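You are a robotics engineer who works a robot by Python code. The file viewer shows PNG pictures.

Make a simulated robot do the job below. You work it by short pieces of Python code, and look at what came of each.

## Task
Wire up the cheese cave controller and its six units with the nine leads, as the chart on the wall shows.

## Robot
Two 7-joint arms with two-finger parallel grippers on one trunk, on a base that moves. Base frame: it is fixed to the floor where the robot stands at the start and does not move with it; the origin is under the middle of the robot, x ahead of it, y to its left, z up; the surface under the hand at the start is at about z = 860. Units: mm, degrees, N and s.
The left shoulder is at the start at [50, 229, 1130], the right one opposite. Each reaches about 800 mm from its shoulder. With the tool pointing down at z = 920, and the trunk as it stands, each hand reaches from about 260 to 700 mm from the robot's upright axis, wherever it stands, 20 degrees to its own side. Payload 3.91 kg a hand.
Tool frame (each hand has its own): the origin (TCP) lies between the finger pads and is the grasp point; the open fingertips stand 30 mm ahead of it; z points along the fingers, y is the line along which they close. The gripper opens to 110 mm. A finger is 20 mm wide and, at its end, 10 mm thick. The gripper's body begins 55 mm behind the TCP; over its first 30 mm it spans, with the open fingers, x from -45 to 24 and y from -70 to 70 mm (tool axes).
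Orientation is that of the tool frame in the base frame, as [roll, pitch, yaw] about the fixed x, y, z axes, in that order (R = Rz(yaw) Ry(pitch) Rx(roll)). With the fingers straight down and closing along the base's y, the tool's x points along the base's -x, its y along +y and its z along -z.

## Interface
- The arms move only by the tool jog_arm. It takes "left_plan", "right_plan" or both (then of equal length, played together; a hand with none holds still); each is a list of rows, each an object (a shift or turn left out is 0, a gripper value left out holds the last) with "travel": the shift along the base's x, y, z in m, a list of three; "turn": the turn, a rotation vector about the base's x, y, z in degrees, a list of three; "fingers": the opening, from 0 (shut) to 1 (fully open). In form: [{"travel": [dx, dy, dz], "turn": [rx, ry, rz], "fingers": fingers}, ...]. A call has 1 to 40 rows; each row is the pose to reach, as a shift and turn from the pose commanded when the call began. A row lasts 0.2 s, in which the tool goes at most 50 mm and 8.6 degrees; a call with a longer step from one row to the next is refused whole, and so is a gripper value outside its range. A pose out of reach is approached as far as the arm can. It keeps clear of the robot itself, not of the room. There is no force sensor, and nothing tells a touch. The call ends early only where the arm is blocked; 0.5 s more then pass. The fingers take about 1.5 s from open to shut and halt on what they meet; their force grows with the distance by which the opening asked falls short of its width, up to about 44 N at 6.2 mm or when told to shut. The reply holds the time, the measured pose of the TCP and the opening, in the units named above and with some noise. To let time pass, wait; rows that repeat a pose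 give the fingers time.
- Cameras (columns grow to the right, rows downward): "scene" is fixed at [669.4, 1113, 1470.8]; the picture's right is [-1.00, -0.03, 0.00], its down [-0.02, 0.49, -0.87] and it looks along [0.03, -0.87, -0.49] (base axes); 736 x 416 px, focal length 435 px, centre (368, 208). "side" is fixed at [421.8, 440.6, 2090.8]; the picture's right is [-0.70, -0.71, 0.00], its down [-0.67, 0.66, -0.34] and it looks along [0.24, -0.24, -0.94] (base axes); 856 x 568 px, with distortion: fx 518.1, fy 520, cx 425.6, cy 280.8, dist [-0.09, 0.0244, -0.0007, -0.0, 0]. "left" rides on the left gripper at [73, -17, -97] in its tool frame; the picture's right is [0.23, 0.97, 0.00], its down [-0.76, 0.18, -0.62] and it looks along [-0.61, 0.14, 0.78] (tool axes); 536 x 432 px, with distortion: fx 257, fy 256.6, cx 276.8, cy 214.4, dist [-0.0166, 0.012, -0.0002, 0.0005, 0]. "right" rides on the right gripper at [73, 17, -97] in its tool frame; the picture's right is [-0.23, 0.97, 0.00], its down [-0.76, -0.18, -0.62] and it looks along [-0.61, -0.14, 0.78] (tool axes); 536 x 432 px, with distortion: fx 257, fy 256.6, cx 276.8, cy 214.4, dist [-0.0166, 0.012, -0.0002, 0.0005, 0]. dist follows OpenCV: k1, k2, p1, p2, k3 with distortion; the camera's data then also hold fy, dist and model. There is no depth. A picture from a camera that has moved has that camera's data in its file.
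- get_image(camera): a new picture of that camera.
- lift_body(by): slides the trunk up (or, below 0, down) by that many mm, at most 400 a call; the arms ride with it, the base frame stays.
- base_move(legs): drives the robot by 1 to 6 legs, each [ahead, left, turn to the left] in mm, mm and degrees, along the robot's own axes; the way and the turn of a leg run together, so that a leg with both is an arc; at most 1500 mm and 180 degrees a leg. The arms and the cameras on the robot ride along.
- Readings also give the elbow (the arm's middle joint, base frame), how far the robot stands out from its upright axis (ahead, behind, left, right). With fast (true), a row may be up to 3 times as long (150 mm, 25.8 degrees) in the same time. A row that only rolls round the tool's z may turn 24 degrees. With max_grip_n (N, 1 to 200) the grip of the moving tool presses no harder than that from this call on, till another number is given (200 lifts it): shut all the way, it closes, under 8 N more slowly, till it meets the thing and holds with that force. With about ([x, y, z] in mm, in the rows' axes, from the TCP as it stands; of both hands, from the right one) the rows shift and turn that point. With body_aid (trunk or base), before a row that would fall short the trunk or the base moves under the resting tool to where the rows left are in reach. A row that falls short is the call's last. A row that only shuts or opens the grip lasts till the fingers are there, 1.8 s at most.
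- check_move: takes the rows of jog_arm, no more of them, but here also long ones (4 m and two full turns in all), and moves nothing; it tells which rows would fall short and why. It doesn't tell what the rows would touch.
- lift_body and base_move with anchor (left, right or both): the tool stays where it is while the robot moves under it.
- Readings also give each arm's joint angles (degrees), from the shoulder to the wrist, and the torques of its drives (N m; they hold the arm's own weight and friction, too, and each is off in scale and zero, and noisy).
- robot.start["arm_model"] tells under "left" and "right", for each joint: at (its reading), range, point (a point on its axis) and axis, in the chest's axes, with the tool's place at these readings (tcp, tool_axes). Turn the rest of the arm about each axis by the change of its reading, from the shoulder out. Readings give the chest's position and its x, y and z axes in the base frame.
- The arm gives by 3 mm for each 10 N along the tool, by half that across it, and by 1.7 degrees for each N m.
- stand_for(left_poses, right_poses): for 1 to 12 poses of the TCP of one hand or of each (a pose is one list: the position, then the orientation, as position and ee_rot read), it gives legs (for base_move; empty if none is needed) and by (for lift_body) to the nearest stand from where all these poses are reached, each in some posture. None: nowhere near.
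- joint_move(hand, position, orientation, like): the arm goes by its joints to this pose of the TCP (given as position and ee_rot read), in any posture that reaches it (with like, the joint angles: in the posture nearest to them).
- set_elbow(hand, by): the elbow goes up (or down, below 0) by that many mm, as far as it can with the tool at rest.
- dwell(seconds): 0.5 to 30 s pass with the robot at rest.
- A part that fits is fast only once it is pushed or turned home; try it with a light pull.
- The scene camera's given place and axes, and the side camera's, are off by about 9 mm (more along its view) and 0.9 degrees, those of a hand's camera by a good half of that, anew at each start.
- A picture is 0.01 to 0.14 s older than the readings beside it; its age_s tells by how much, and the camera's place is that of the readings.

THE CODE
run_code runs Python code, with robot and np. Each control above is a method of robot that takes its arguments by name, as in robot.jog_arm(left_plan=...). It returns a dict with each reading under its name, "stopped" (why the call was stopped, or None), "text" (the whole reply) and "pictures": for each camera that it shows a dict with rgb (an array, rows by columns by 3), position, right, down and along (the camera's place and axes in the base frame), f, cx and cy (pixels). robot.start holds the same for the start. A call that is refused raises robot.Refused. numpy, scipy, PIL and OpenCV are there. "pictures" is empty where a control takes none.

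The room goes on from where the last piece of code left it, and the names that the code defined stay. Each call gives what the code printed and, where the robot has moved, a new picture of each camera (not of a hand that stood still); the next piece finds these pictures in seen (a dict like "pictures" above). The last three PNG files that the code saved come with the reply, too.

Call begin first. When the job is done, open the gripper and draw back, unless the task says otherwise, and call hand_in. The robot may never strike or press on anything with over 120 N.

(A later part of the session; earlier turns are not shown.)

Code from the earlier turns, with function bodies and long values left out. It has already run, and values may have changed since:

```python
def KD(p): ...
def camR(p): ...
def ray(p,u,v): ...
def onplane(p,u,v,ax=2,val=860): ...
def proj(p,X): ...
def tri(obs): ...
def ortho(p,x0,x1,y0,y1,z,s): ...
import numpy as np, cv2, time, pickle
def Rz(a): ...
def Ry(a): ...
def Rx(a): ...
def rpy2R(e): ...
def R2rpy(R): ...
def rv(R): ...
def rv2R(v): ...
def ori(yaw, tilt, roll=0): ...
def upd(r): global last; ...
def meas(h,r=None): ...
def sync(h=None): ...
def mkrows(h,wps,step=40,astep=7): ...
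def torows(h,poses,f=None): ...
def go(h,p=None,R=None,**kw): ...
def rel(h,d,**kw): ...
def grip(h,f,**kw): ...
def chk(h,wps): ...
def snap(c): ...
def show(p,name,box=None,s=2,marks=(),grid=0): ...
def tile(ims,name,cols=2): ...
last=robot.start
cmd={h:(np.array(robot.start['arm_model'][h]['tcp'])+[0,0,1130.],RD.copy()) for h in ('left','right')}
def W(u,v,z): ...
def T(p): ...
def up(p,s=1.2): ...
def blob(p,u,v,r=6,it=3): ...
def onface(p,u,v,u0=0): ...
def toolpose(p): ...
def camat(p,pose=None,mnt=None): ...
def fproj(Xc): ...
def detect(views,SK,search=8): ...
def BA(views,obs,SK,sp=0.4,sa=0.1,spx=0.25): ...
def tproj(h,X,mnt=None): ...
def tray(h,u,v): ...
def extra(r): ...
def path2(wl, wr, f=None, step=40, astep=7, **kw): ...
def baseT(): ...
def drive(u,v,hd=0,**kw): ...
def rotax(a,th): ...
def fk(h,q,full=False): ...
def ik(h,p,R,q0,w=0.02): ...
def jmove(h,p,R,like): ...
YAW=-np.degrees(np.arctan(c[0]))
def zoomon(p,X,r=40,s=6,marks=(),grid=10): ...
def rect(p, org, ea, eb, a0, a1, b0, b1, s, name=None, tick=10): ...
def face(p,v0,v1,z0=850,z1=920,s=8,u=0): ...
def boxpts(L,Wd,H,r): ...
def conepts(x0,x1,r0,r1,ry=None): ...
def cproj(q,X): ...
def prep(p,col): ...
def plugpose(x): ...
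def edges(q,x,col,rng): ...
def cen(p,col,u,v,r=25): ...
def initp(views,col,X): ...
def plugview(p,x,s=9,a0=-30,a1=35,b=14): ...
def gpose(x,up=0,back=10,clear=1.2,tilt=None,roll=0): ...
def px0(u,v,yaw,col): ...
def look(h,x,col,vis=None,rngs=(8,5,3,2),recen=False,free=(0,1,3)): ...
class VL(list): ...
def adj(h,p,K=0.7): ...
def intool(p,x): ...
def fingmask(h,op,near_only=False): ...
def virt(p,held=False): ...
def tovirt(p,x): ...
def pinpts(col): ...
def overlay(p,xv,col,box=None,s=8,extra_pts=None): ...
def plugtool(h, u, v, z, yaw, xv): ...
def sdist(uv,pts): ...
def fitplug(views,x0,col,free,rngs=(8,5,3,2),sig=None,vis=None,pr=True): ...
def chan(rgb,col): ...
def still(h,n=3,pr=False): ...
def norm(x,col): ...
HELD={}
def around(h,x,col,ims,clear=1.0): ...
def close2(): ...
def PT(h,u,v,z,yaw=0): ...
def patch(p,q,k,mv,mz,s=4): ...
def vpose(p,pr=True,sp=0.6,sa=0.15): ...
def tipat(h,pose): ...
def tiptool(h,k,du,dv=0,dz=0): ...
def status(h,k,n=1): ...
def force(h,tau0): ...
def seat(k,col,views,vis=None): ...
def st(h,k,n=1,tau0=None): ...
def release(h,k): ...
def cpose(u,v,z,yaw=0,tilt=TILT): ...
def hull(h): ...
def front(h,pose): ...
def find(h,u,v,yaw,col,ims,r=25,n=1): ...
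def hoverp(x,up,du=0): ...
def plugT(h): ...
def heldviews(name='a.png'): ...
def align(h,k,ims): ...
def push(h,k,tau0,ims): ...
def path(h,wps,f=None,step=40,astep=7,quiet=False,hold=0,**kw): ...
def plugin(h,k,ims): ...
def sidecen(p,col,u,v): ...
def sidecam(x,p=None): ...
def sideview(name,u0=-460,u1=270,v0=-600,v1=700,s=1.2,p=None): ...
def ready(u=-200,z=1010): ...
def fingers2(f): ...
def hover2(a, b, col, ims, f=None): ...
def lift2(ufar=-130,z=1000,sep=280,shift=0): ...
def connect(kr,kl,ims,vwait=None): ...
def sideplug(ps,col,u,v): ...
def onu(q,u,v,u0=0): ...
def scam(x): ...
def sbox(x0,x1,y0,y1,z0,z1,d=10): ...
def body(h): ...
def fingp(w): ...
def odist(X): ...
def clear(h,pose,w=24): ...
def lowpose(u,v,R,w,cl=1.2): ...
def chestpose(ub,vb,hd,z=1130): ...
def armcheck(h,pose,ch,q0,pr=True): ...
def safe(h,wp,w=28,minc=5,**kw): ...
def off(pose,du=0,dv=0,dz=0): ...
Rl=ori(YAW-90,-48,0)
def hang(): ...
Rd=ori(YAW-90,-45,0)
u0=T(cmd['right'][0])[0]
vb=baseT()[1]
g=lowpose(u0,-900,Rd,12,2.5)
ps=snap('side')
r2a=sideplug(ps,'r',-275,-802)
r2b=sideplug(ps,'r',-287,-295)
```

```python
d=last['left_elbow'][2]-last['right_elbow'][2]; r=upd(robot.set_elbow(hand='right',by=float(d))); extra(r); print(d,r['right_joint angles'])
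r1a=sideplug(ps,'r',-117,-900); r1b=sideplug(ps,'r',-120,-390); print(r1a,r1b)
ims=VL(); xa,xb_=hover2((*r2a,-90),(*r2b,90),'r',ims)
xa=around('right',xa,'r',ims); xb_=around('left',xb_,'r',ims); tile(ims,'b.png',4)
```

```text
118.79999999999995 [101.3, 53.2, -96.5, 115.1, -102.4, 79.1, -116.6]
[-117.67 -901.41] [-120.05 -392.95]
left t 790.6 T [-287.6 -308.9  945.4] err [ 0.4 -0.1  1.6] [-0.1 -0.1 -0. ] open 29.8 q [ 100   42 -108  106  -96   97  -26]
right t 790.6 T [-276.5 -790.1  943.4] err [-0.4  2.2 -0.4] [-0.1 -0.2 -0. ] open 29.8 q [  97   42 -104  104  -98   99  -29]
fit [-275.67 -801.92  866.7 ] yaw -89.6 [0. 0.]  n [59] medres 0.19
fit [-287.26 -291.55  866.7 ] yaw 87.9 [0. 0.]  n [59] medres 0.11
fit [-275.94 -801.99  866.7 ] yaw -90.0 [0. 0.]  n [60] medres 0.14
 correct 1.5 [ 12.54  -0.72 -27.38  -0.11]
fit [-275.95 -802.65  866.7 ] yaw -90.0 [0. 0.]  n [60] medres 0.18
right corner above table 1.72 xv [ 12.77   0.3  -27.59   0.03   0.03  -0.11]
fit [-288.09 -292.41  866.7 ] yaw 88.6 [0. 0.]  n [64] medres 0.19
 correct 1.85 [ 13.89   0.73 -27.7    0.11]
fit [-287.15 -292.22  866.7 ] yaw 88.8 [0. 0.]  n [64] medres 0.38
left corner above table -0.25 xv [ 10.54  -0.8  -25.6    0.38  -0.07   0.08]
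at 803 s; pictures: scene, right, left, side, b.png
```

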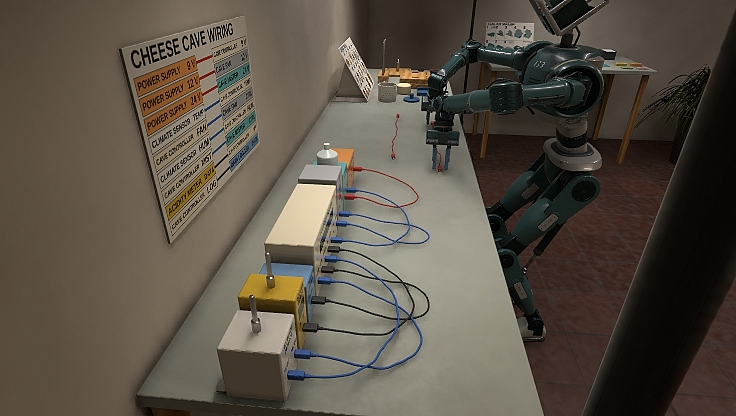

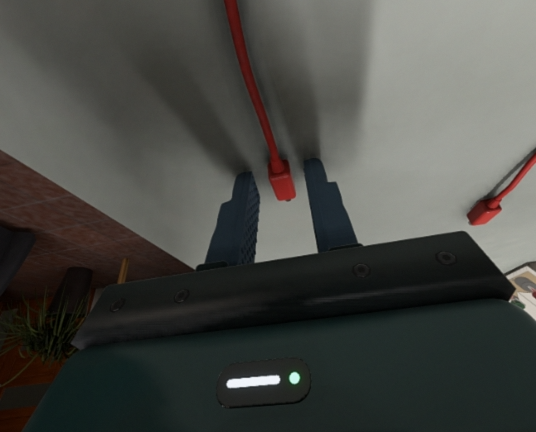

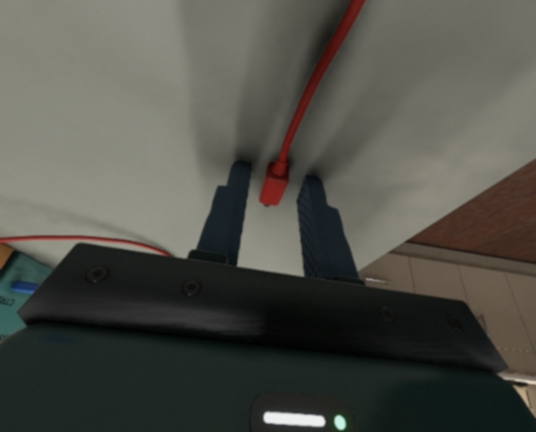

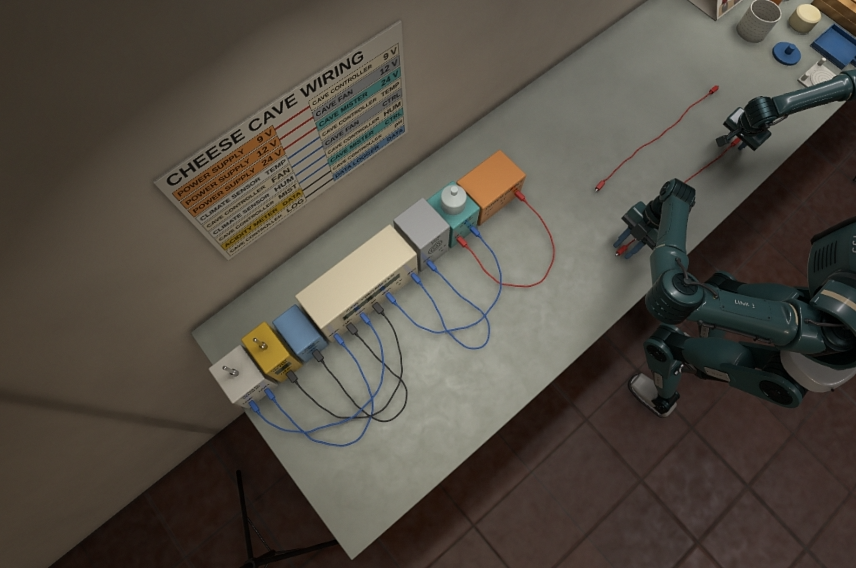

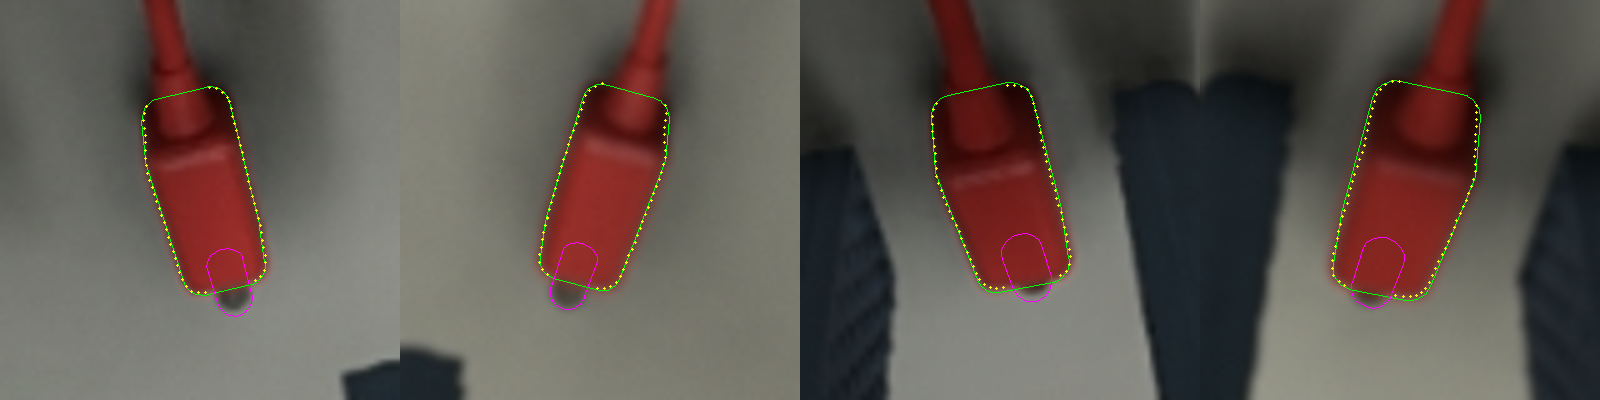

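```python
import inspect
print(HELD)
print(baseT())
a=robot.get_image(camera='scene'); b=robot.get_image(camera='left'); c=robot.get_image(camera='right')
from PIL import Image
Image.fromarray(np.hstack([b['pictures']['left']['rgb'],c['pictures']['right']['rgb']])).save('hands.png')
Image.fromarray(a['pictures']['scene']['rgb']).save('sc.png')
```

```text
{'right': {'col': 'r', 'xv': array([ 12.77,   0.3 , -27.59,   0.03,   0.03,  -0.11,  27.6 ,  12.3 ,  13.2 ,   2.7 ]), 'p0': {'position': array([ 445.3, -664.3,  957.7]), 'right': array([ 0.96, -0.28,  0.09]), 'down': array([-0.21, -0.46,  0.86]), 'along': array([-0.2 , -0.84, -0.5 ]), 'f': 257.0, 'cx': 276.8, 'cy': 214.4, 'fy': 256.6, 'dist': array([-0.02,  0.01, -0.  ,  0.  ,  0.  ]), 'model': 'radial', 'age_s': 0.113, 'rgb': array([[[ 80,  79,  74],
        [ 78,  78,  73],
        [ 79,  79,  75],
        ...,
        [159, 161, 152],
        [160, 162, 154],
        [159, 162, 154]],

       [[ 81,  80,  76],
        [ 79,  79,  74],
        [ 79,  79,  75],
        ...,
        [159, 162, 153],
        [160, 163, 154],
        [160, 163, 155]],

       [[ 81,  80,  76],
        [ 80,  80,  75],
        [ 80,  79,  75],
        ...,
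        [160, 162, 154],
        [159, 162, 154],
        [160, 163, 155]],

       ...,

       [[ 33,  10,   1],
        [ 33,  10,   0],
        [ 33,  10,   1],
        ...,
        [ 27,  34,  31],
        [ 25,  33,  30],
        [ 26,  34,  31]],

       [[ 32,  10,   1],
        [ 32,  10,   1],
        [ 33,  10,   1],
        ...,
        [ 26,  34,  30],
        [ 26,  33,  30],
        [ 25,  33,  29]],

       [[ 32,   9,   0],
        [ 32,   9,   1],
        [ 33,  10,   1],
        ...,
        [ 26,  33,  30],
        [ 25,  32,  29],
        [ 25,  32,  28]]], shape=(432, 536, 3), dtype=uint8), 'cmd': (array([ 421.47, -768.74,  893.56]), array([[ 0.07,  1.  , -0.03],
       [ 0.92, -0.08, -0.37],
       [-0.37, -0.  , -0.93]])), 'meas': (array([ 421.2, -767.5,  893.4]), array([[ 0.07,  1.  , -0.03],
       [ 0.92, -0.07, -0.38],
       [-0.38,  0.  , -0.93]])), 'open': 29.8, 'cam': 'right', 'id': 411, 'pose': (array([ 420.77, -767.47,  894.28]), array([[ 0.07,  1.  , -0.03],
       [ 0.92, -0.07, -0.37],
       [-0.38,  0.  , -0.93]]))}, 'x': array([ 420.18, -780.25,  866.7 ,  -94.2 ,    0.  ,    0.  ,   27.6 ,   12.3 ,   13.2 ,    2.7 ])}, 'left': {'col': 'r', 'xv': array([ 10.54,  -0.8 , -25.6 ,   0.38,  -0.07,   0.08,  27.6 ,  12.3 ,  13.2 ,   2.7 ]), 'p0': {'position': array([ 451.4, -386.3,  954.9]), 'right': array([-0.99, -0.11, -0.09]), 'down': array([-0.13,  0.49,  0.86]), 'along': array([-0.05,  0.86, -0.5 ]), 'f': 257.0, 'cx': 276.8, 'cy': 214.4, 'fy': 256.6, 'dist': array([-0.02,  0.01, -0.  ,  0.  ,  0.  ]), 'model': 'radial', 'age_s': 0.109, 'rgb': array([[[145, 145, 133],
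        [146, 146, 134],
        [146, 146, 134],
        ...,
        [123, 122, 112],
        [123, 122, 112],
        [123, 123, 111]],

       [[145, 145, 133],
        [146, 146, 134],
        [147, 147, 134],
        ...,
        [122, 122, 111],
        [123, 122, 111],
        [122, 122, 111]],

       [[146, 146, 133],
        [146, 145, 133],
        [146, 146, 134],
        ...,
        [123, 122, 112],
        [122, 122, 111],
        [122, 122, 111]],

       ...,

       [[ 34,  42,  39],
        [ 33,  42,  39],
        [ 33,  42,  39],
        ...,
        [ 16,  29,  27],
        [ 16,  29,  28],
        [ 16,  30,  28]],

       [[ 33,  41,  39],
        [ 33,  41,  38],
        [ 33,  42,  38],
        ...,
        [ 16,  29,  28],
        [ 15,  29,  27],
        [ 16,  30,  28]],

       [[ 33,  42,  38],
        [ 33,  42,  39],
        [ 33,  42,  39],
        ...,
        [ 15,  29,  27],
        [ 16,  29,  27],
        [ 15,  30,  27]]], shape=(432, 536, 3), dtype=uint8), 'cmd': (array([ 445.36, -281.93,  893.56]), array([[-0.09, -1.  ,  0.04],
       [-0.92,  0.1 ,  0.37],
       [-0.37,  0.  , -0.93]])), 'meas': (array([ 444.5, -281. ,  892.5]), array([[-0.09, -0.99,  0.04],
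       [-0.92,  0.1 ,  0.37],
       [-0.37, -0.  , -0.93]])), 'open': 29.8, 'cam': 'left', 'id': 419, 'pose': (array([ 444.57, -280.74,  892.31]), array([[-0.09, -0.99,  0.04],
       [-0.92,  0.1 ,  0.37],
       [-0.37, -0.  , -0.93]]))}, 'x': array([ 446.45, -270.37,  866.7 ,   84.63,    0.  ,    0.  ,   27.6 ,   12.3 ,   13.2 ,    2.7 ])}}
[-728.04 -542.27   -0.09]
at 803 s; pictures: hands.png, sc.png
```

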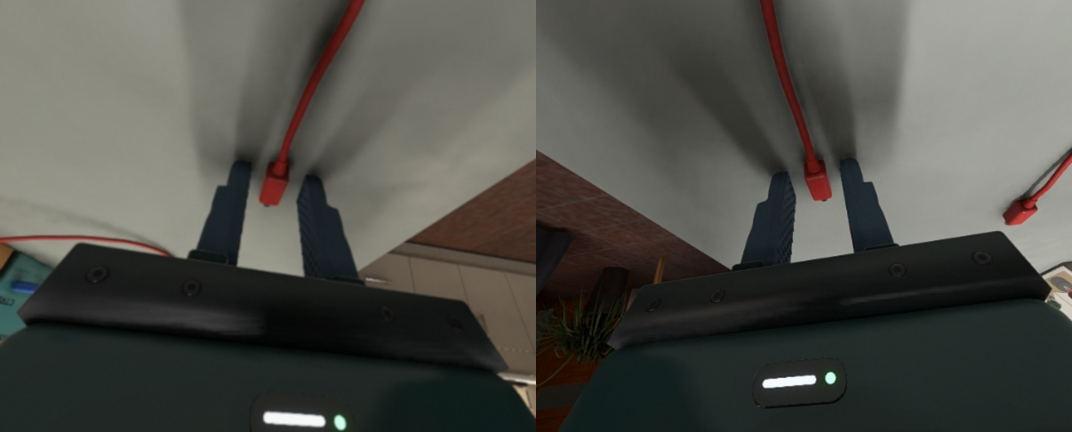

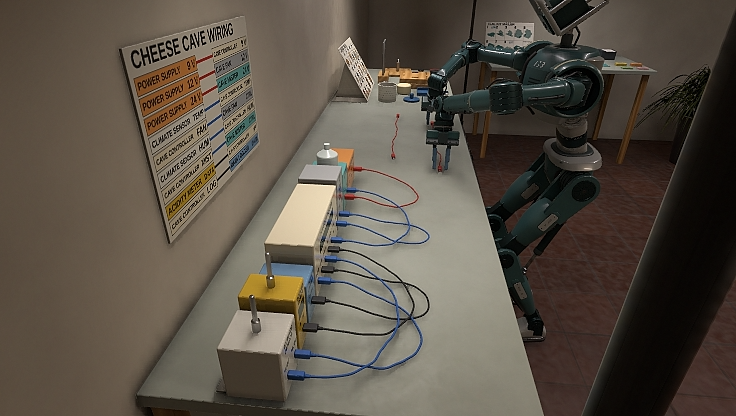

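```python
lift2(shift=0,sep=240,z=1015)
heldviews()
print(plugT('left'),plugT('right'))
```

```text
open 11.7 11.7
left t 805.9 T [-288.5 -315.   979.5] err [ 0.2 -2.3 -1.1] [0.4 0.3 0.5] open 11.7 q [ 104   42 -105  108  -93  101  -31]
right t 805.9 T [-277.9 -781.3  981.3] err [-0.6 -1.3 -1.3] [ 0.1  0.3 -0.5] open 11.7 q [ 102   41 -102  105  -94  102  -33]
left t 808.9 T [-211.4 -429.6 1038.3] err [-1.  -2.1 -2.3] [ 0.5 -0.1 -0.1] open 11.7 q [ 107   34  -98  101  -97   80 -112]
right t 808.9 T [-209.7 -668.5 1041.9] err [ 3.  -1.3 -0.7] [-0.2  0.2  0.1] open 11.7 q [ 105   34  -96  101  -97   82 -113]
(np.float64(-200.0), np.float64(-427.42451224647357), np.float64(1014.9999999999998), np.float64(0.0)) (np.float64(-199.9999999999999), np.float64(-667.4245122464735), np.float64(1014.9999999999998), np.float64(3.552713678800501e-15))
at 809 s; pictures: scene, right, left, side, a.png
```

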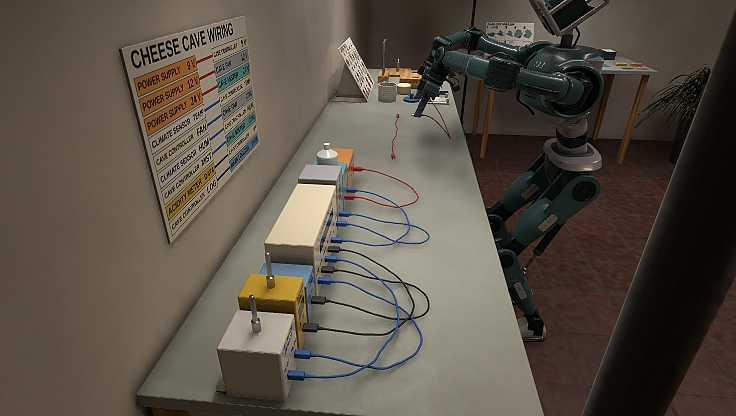

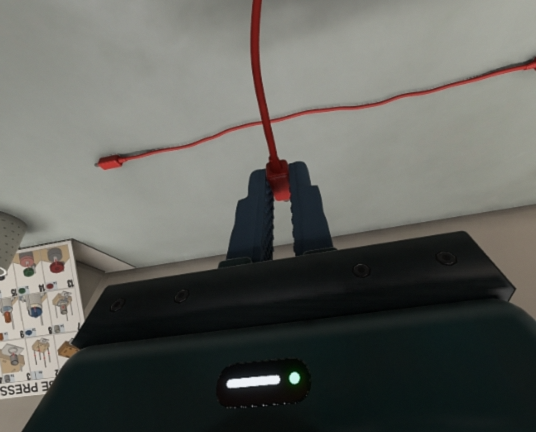

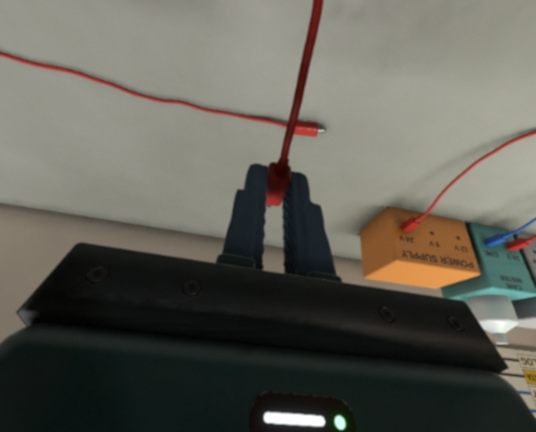

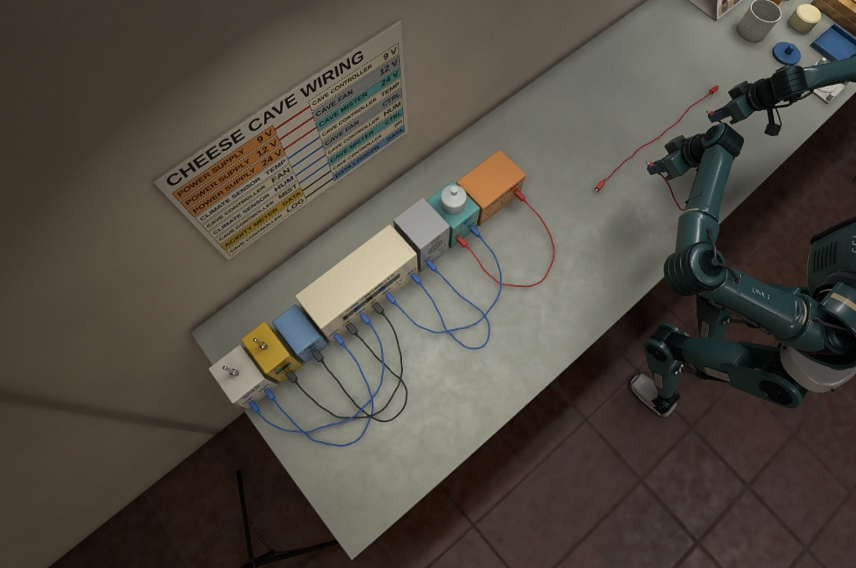

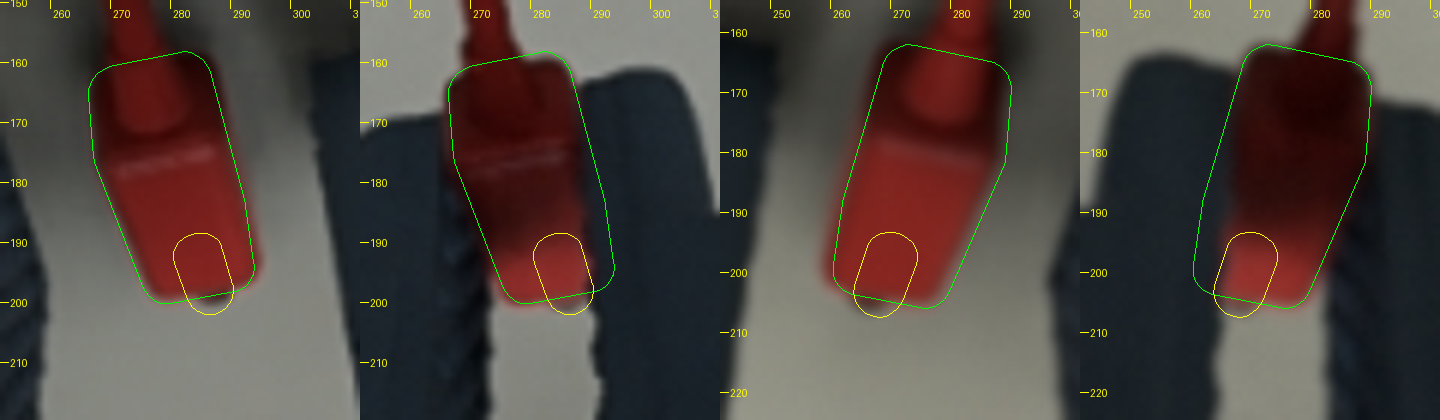

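```python
ul,vl,_,_=plugT('left'); ur,vr_,_,_=plugT('right')
path2([PT('left',-200,vl,1050,0)],[PT('right',-200,vr_,1050,0)],step=25)
drive(-730,-10); drive(-668,-10)
heldviews()
print(plugT('left'),plugT('right'))
```

```text
left t 809.8 T [-210.8 -429.4 1073.1] err [-0.4 -2.  -2.5] [ 0.4 -0.2  0.1] open 11.7 q [ 110   33  -96   99  -93   83 -114]
right t 809.8 T [-212.9 -667.6 1077.2] err [-0.1 -0.2 -0.4] [-0.2  0.2 -0.1] open 11.7 q [ 108   34  -93   99  -94   85 -114]
base [-737.63  -12.44    0.11] None chest z 1142.3
base [-665.49  -13.05    0.41] None chest z 1142.5
(np.float64(-135.5420644445269), np.float64(109.58194492648299), np.float64(1047.3398800131854), np.float64(0.3314770820479547)) (np.float64(-134.42197723856955), np.float64(-130.24869465820333), np.float64(1048.9661325988855), np.float64(0.16925440210440712))
at 816 s; pictures: scene, right, left, side, a.png
```

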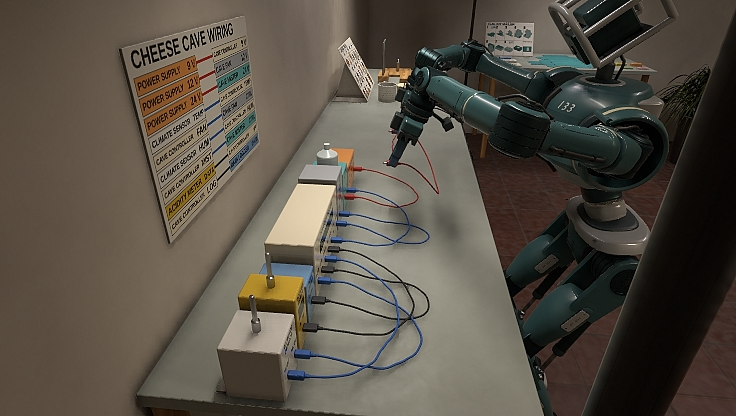

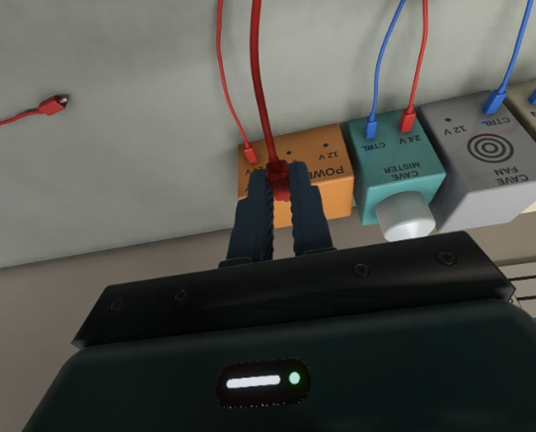

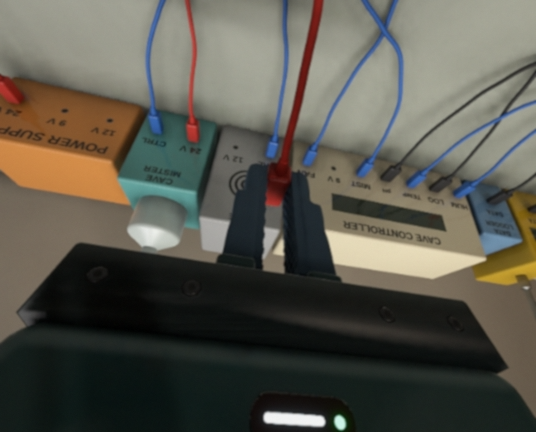

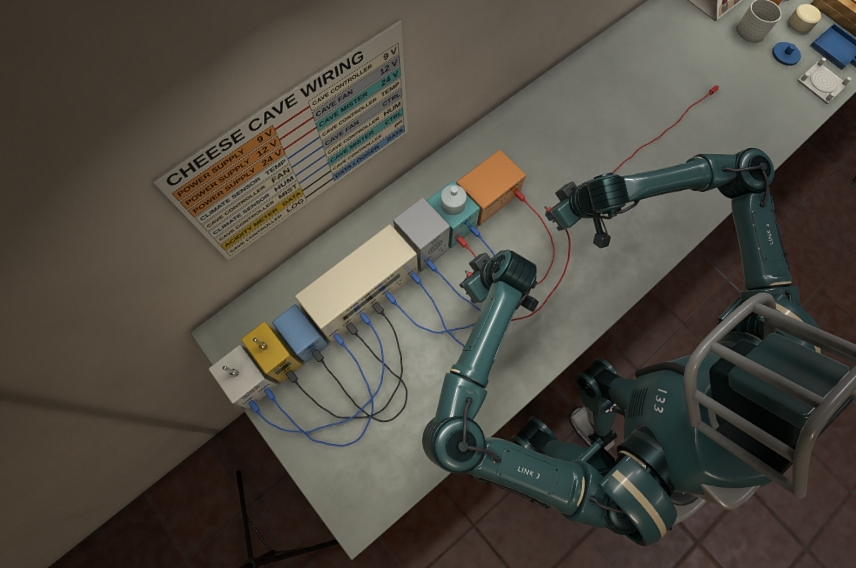

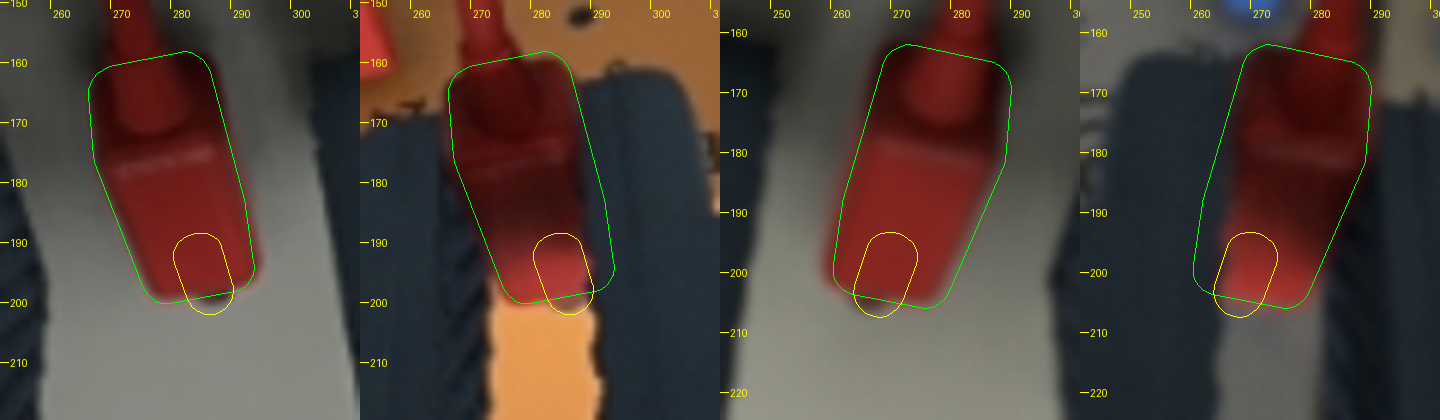

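```python
ims=[]
ok=connect('PS12','Fa12',ims)
print(ok)
tile(ims,'a.png',4)
```

```text
left t 819.4 T [-80.6 118.  970.7] err [-0.1 -0.3  0.1] [-0.2 -0.1 -0.3] open 11.7 q [  98   29 -101   86 -102   72 -121]
right t 819.4 T [-60.7 -81.3 949.1] err [0.7 0.3 0.9] [-0.1 -0.1  0.1] open 11.7 q [  94   18  -99   75 -104   72 -119]
  right PS12 cmd [-14.    0.1  -0. ] tip [-14.43   0.41   0.41] ang [-0.2 -0.1  0. ]  F 
  right PS12 cmd [-3.   0.1 -0. ] tip [-3.44 -0.24  0.54] ang [-0.1 -0.1  0.2]  F 
  right PS12 cmd [-3.   0.1 -0. ] tip [-2.5   0.24  0.55] ang [0.3 0.  0.1]  F 
  right PS12 cmd [ 2.   0.1 -0. ] tip [ 2.33  0.22 -0.55] ang [ 0.1  0.4 -0.1]  F [ 1. -1.  2.]
  right PS12 cmd [ 5.   0.1 -0.3] tip [ 4.1   0.24 -0.67] ang [ 0.1  0.5 -0.1]  F [ 4. -1.  1.]
  right PS12 cmd [ 8.   0.1 -0.3] tip [ 5.8   0.22 -0.74] ang [ 0.   0.6 -0.1]  F [ 6. -1.  0.]
  right PS12 cmd [11.   0.1 -0.3] tip [ 6.96  0.23 -0.78] ang [-0.   0.9 -0.2]  F [10.  0. -0.]
  right PS12 cmd [14.   0.1 -0.3] tip [10.84  0.2  -0.97] ang [-0.   0.9 -0.2]  F [ 9.  0. -0.]
  right PS12 cmd [17.   0.1 -0.3] tip [11.09  0.21 -1.03] ang [-0.1  1.3 -0.1]  F [14.  0.  0.]
  right PS12 cmd [ 9.1  0.2 -1. ] tip [11.19  0.2  -0.9 ] ang [ 0.1  0.1 -0.2]  F [-2. -0.  1.]
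  right PS12 cmd [11.3  0.2 -1. ] tip [11.2   0.19 -0.98] ang [ 0.   0.4 -0.2]  F [ 3.  0. -0.]
SEATED right PS12 [11.2   0.19 -0.98]
right opening 21.7 None
left t 838.1 T [-58.4  71.4 940.8] err [ 0.6 -0.8 -0.2] open 11.7 q [  94   19 -101   75 -103   70 -121]
  left Fa12 cmd [-14.    0.1  -0. ] tip [-13.37  -1.33   1.4 ] ang [-0.1 -0.2 -0.2]  F 
  left Fa12 cmd [-3.   0.1 -0. ] tip [-3.31  0.25  0.56] ang [-0.2  0.2  0.3]  F 
  left Fa12 cmd [ 2.   0.1 -0. ] tip [ 1.43  0.26 -0.07] ang [-0.1  0.2  0.1]  F [ 0. -0.  2.]
  left Fa12 cmd [ 5.   0.1 -0.3] tip [ 3.26  0.31 -0.17] ang [-0.1  0.3  0.1]  F [ 3. -0.  1.]
  left Fa12 cmd [ 8.   0.1 -0.3] tip [ 4.92  0.32 -0.13] ang [-0.1  0.5  0.1]  F [ 6. -0.  1.]
  left Fa12 cmd [11.   0.1 -0.3] tip [ 6.25  0.34 -0.13] ang [-0.1  0.8  0. ]  F [11. -1.  1.]
  left Fa12 cmd [14.   0.1 -0.3] tip [10.31  0.32 -0.18] ang [0.  0.7 0.1]  F [10. -2.  1.]
  left Fa12 cmd [17.   0.1 -0.3] tip [10.28  0.31 -0.2 ] ang [0.1 1.  0.1]  F [16. -2.  0.]
  left Fa12 cmd [ 8.3  0.3 -0.2] tip [10.35  0.31 -0.16] ang [-0.2  0.   0.1]  F [-3.  1.  1.]
  left Fa12 cmd [10.5  0.3 -0.2] tip [10.35  0.33 -0.15] ang [-0.1  0.3  0.1]  F [2. 0. 1.]
SEATED left Fa12 [10.35  0.33 -0.15]
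left opening 21.7 None
True
at 853 s; pictures: scene, right, left, side, a.png
```

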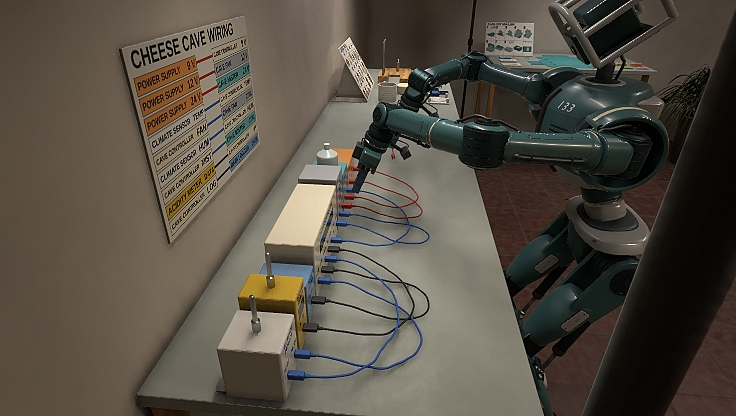

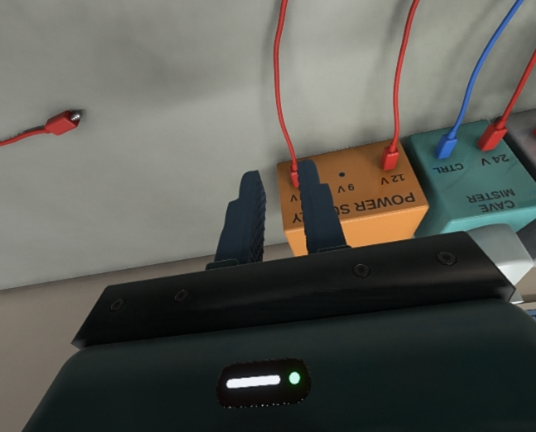

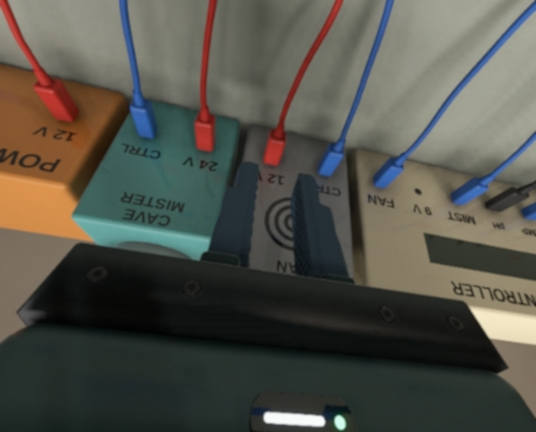

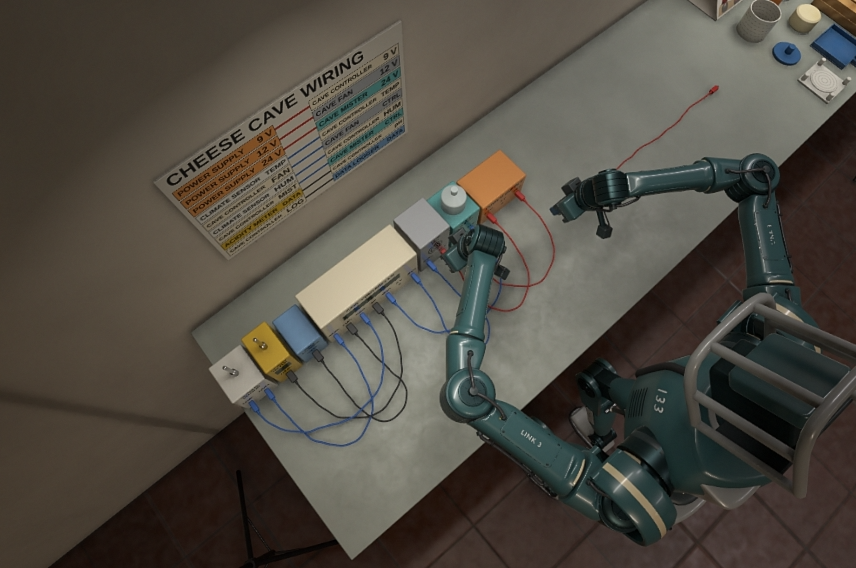

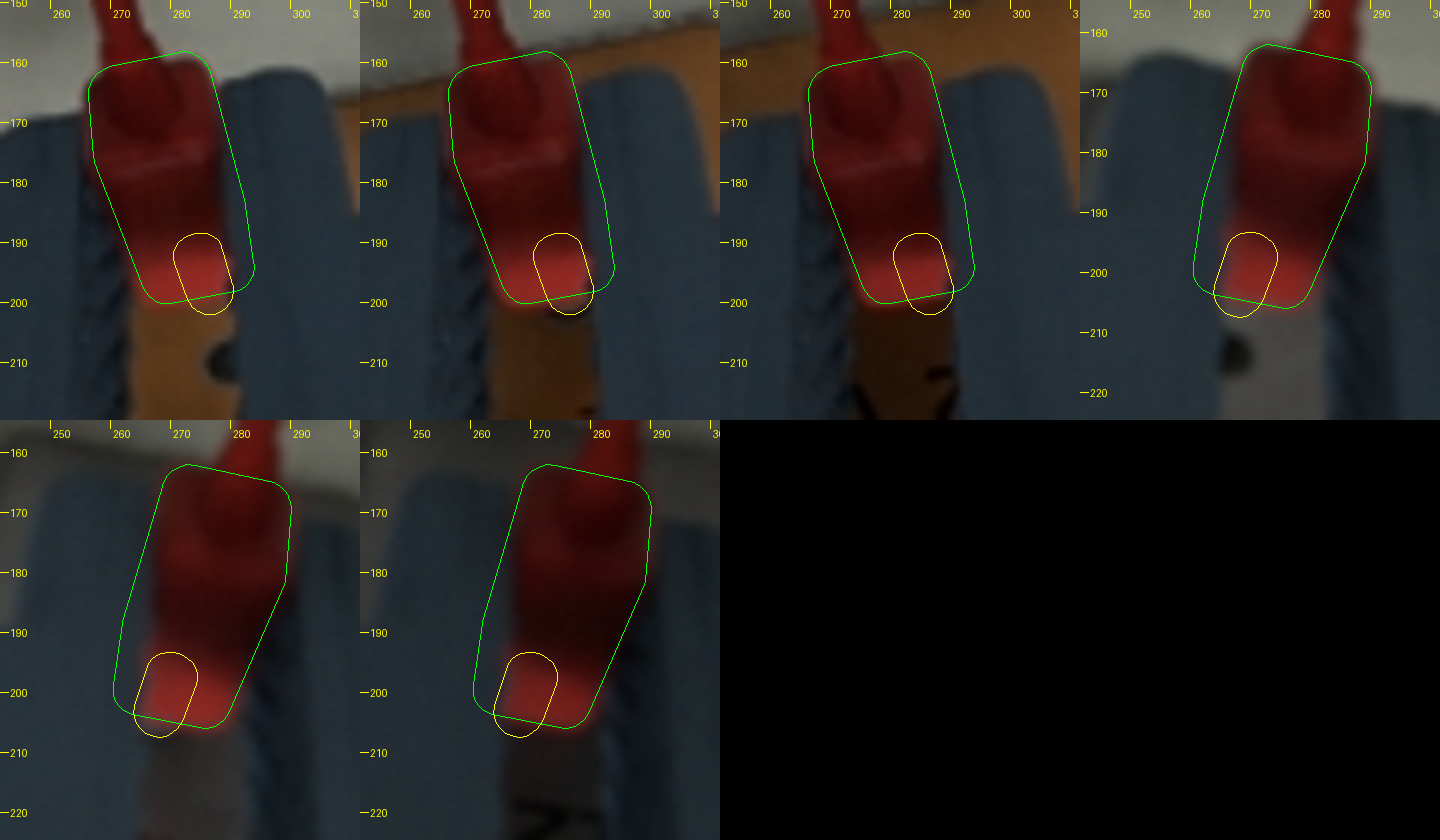

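```python
ready()
drive(-720,-100); drive(-700,-645); drive(-680,-645)
print(r1a,r1b)
ims=VL(); xa,xb_=hover2((r1a[0],r1a[1],-90),(r1b[0],r1b[1],95),'r',ims)
print(xa,xb_)
tile(ims,'a.png',4)
```

```text
left t 854.7 T [-201.9  200.9 1009.7] err [-2.  -0.4 -0.3] [-0.1  0.   0.1] open 21.7 q [ 105   55  -99  118 -101   79 -115]
right t 854.7 T [-198.4 -226.8 1009.1] err [ 1.8  1.6 -0.9] [ 0.1  0.2 -0.3] open 21.7 q [ 104   56  -98  118 -101   80 -115]
base [-720.05  -94.67    0.21] None chest z 1142.5
base [-698.47 -647.08    0.01] None chest z 1144.3
base [-684.53 -644.45    0.21] None chest z 1143.3
[-117.67 -901.41] [-120.05 -392.95]
left t 867.3 T [-119.  -405.9  945.5] err [-0.1 -1.1  1.7] [ 0. -0.  0.] open 29.5 q [  95   27 -103   70  -97   97  -43]
right t 867.3 T [-118.1 -891.4  942.7] err [-0.6 -1.9 -1.1] [0.  0.  0.2] open 29.7 q [  94   29 -101   72 -100   97  -47]
fit [-118.47 -900.36  866.7 ] yaw -90.3 [0. 0.]  n [60] medres 0.15
fit [-120.22 -386.62  866.7 ] yaw 97.7 [0. 0.]  n [57] medres 0.3
[ 570.06 -889.24  866.7   -94.49    0.      0.     27.6    12.3    13.2     2.7 ] [ 606.   -376.76  866.7    93.53    0.      0.     27.6    12.3    13.2     2.7 ]
at 868 s; pictures: scene, right, left, side, a.png
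```

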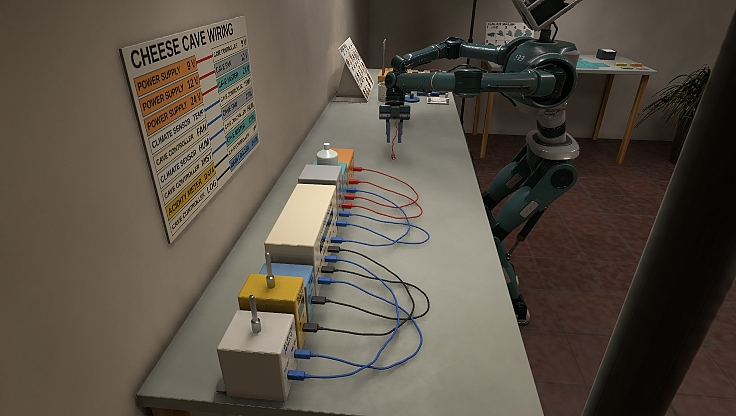

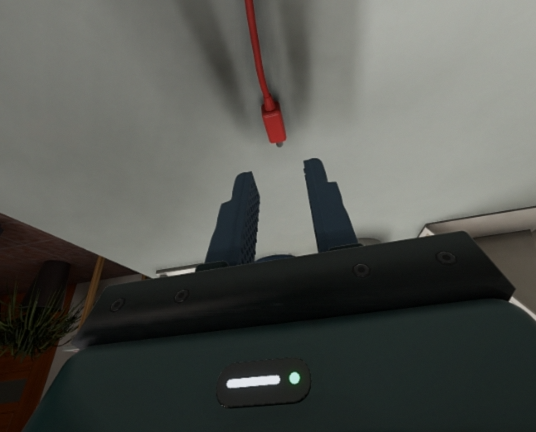

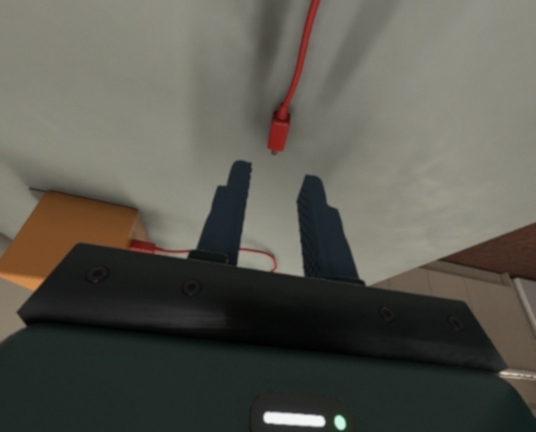

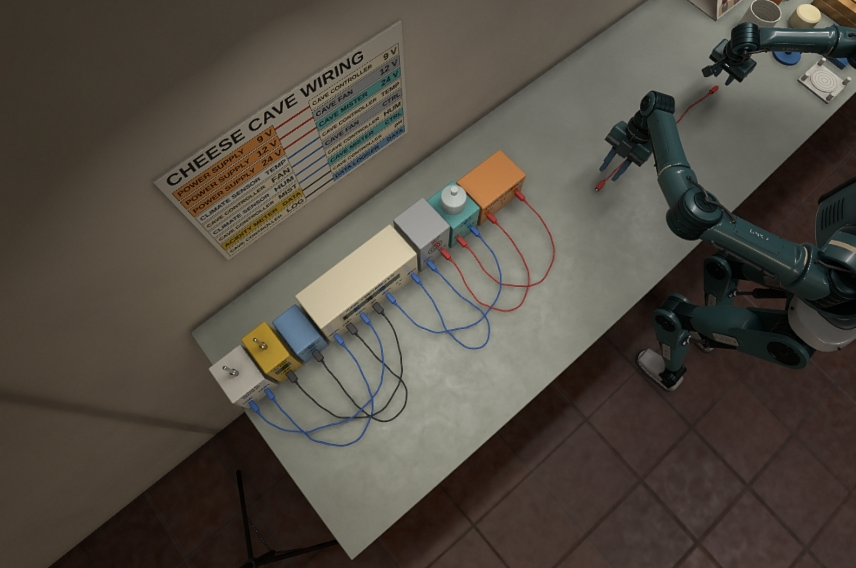

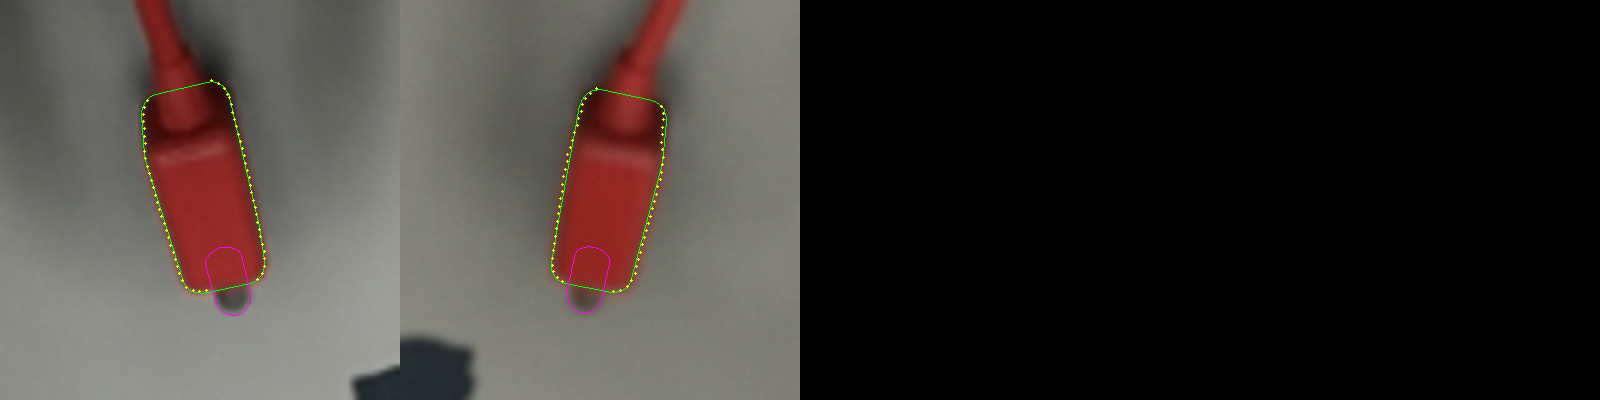

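```python
ims=VL()
xa=around('right',xa,'r',ims); xb_=around('left',xb_,'r',ims)
tile(ims,'a.png',4)
```

```text
fit [-118.07 -899.62  866.7 ] yaw -90.5 [0. 0.]  n [62] medres 0.13
fit [-118.46 -900.8   866.7 ] yaw -90.7 [0. 0.]  n [61] medres 0.21
right corner above table 1.33 xv [ 13.13   0.3  -27.2    0.08   0.05   0.04]
fit [-122.28 -387.77  866.7 ] yaw 98.6 [0. 0.]  n [64] medres 0.22
fit [-121.01 -387.68  866.7 ] yaw 98.8 [0. 0.]  n [64] medres 0.37
left corner above table 1.02 xv [ 12.42   0.09 -26.85   0.3   -0.18  -0.08]
at 876 s; pictures: scene, right, left, side, a.png
```

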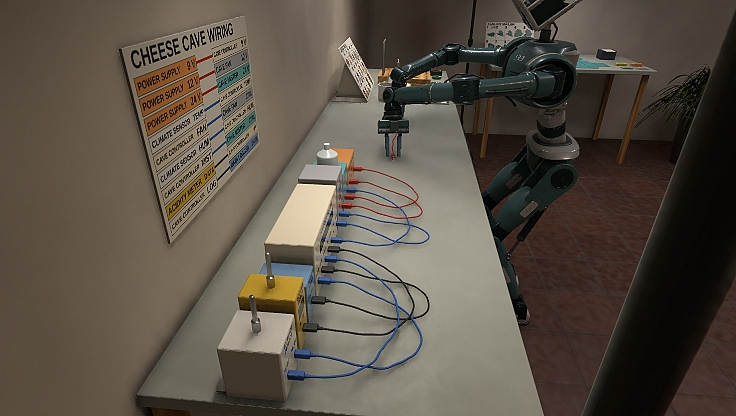

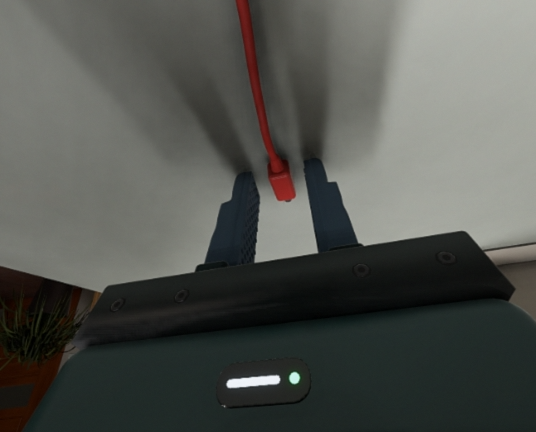

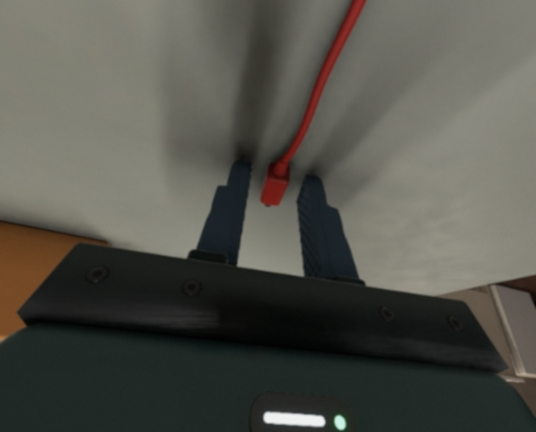

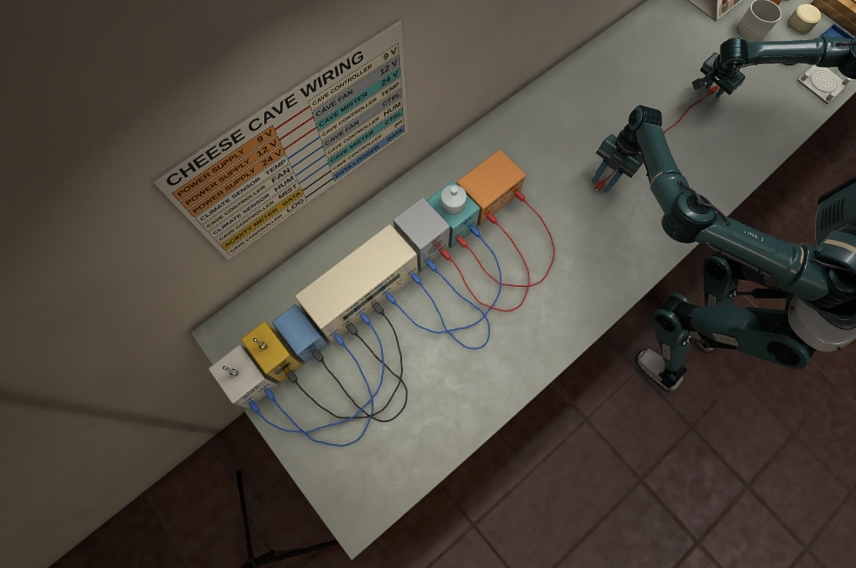

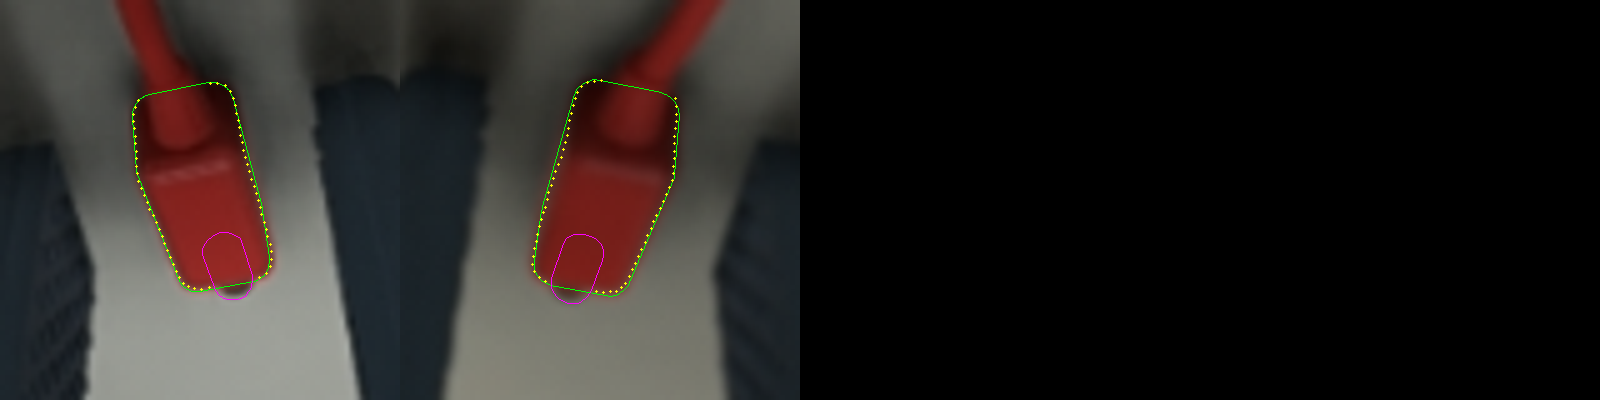

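```python
lift2(shift=0,sep=320,z=1015)
ul,vl,_,_=plugT('left'); ur,vr_,_,_=plugT('right')
path2([PT('left',-170,vl,1040,0)],[PT('right',-170,vr_,1040,0)],step=25)
heldviews()
print(plugT('left'),plugT('right'))
```

```text
open 11.6 11.6
left t 879.6 T [-129.3 -409.1  982.3] err [1.9 0.8 0.5] [0.3 0.  0.4] open 11.6 q [  99   30 -102   78  -98   99  -49]
right t 879.6 T [-130.  -877.4  982.1] err [ 1.1  0.2 -0.1] [ 0.1 -0.1  0.1] open 11.6 q [ 97  30 -99  78 -99 100 -49]
left t 882.8 T [-142.6 -484.8 1040.3] err [-0.2 -0.5 -1.5] [ 0.3 -0.2 -0.1] open 11.6 q [ 103   39  -95   98  -99   81 -120]
right t 882.8 T [-142.7 -803.3 1041.9] err [ 0.5  0.9 -0.3] [ 0.1 -0.  -0.1] open 11.6 q [ 102   39  -94   98  -99   82 -119]
left t 883.9 T [-182.1 -484.6 1064.8] err [ 0.3 -0.4 -2. ] [ 0.1 -0.2  0. ] open 11.6 q [ 107   42  -94  107  -96   84 -115]
right t 883.9 T [-182.3 -804.7 1067.1] err [ 0.8 -0.6 -0.1] [ 0.1 -0.  -0.1] open 11.6 q [ 106   42  -91  107  -96   86 -115]
(np.float64(-169.99999999999997), np.float64(-484.2301177329187), np.float64(1039.9999999999995), np.float64(-1.7763568394002505e-15)) (np.float64(-169.9999999999999), np.float64(-804.2301177329185), np.float64(1039.9999999999995), np.float64(-2.6645352591003757e-15))
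at 884 s; pictures: scene, right, left, side, a.png
```

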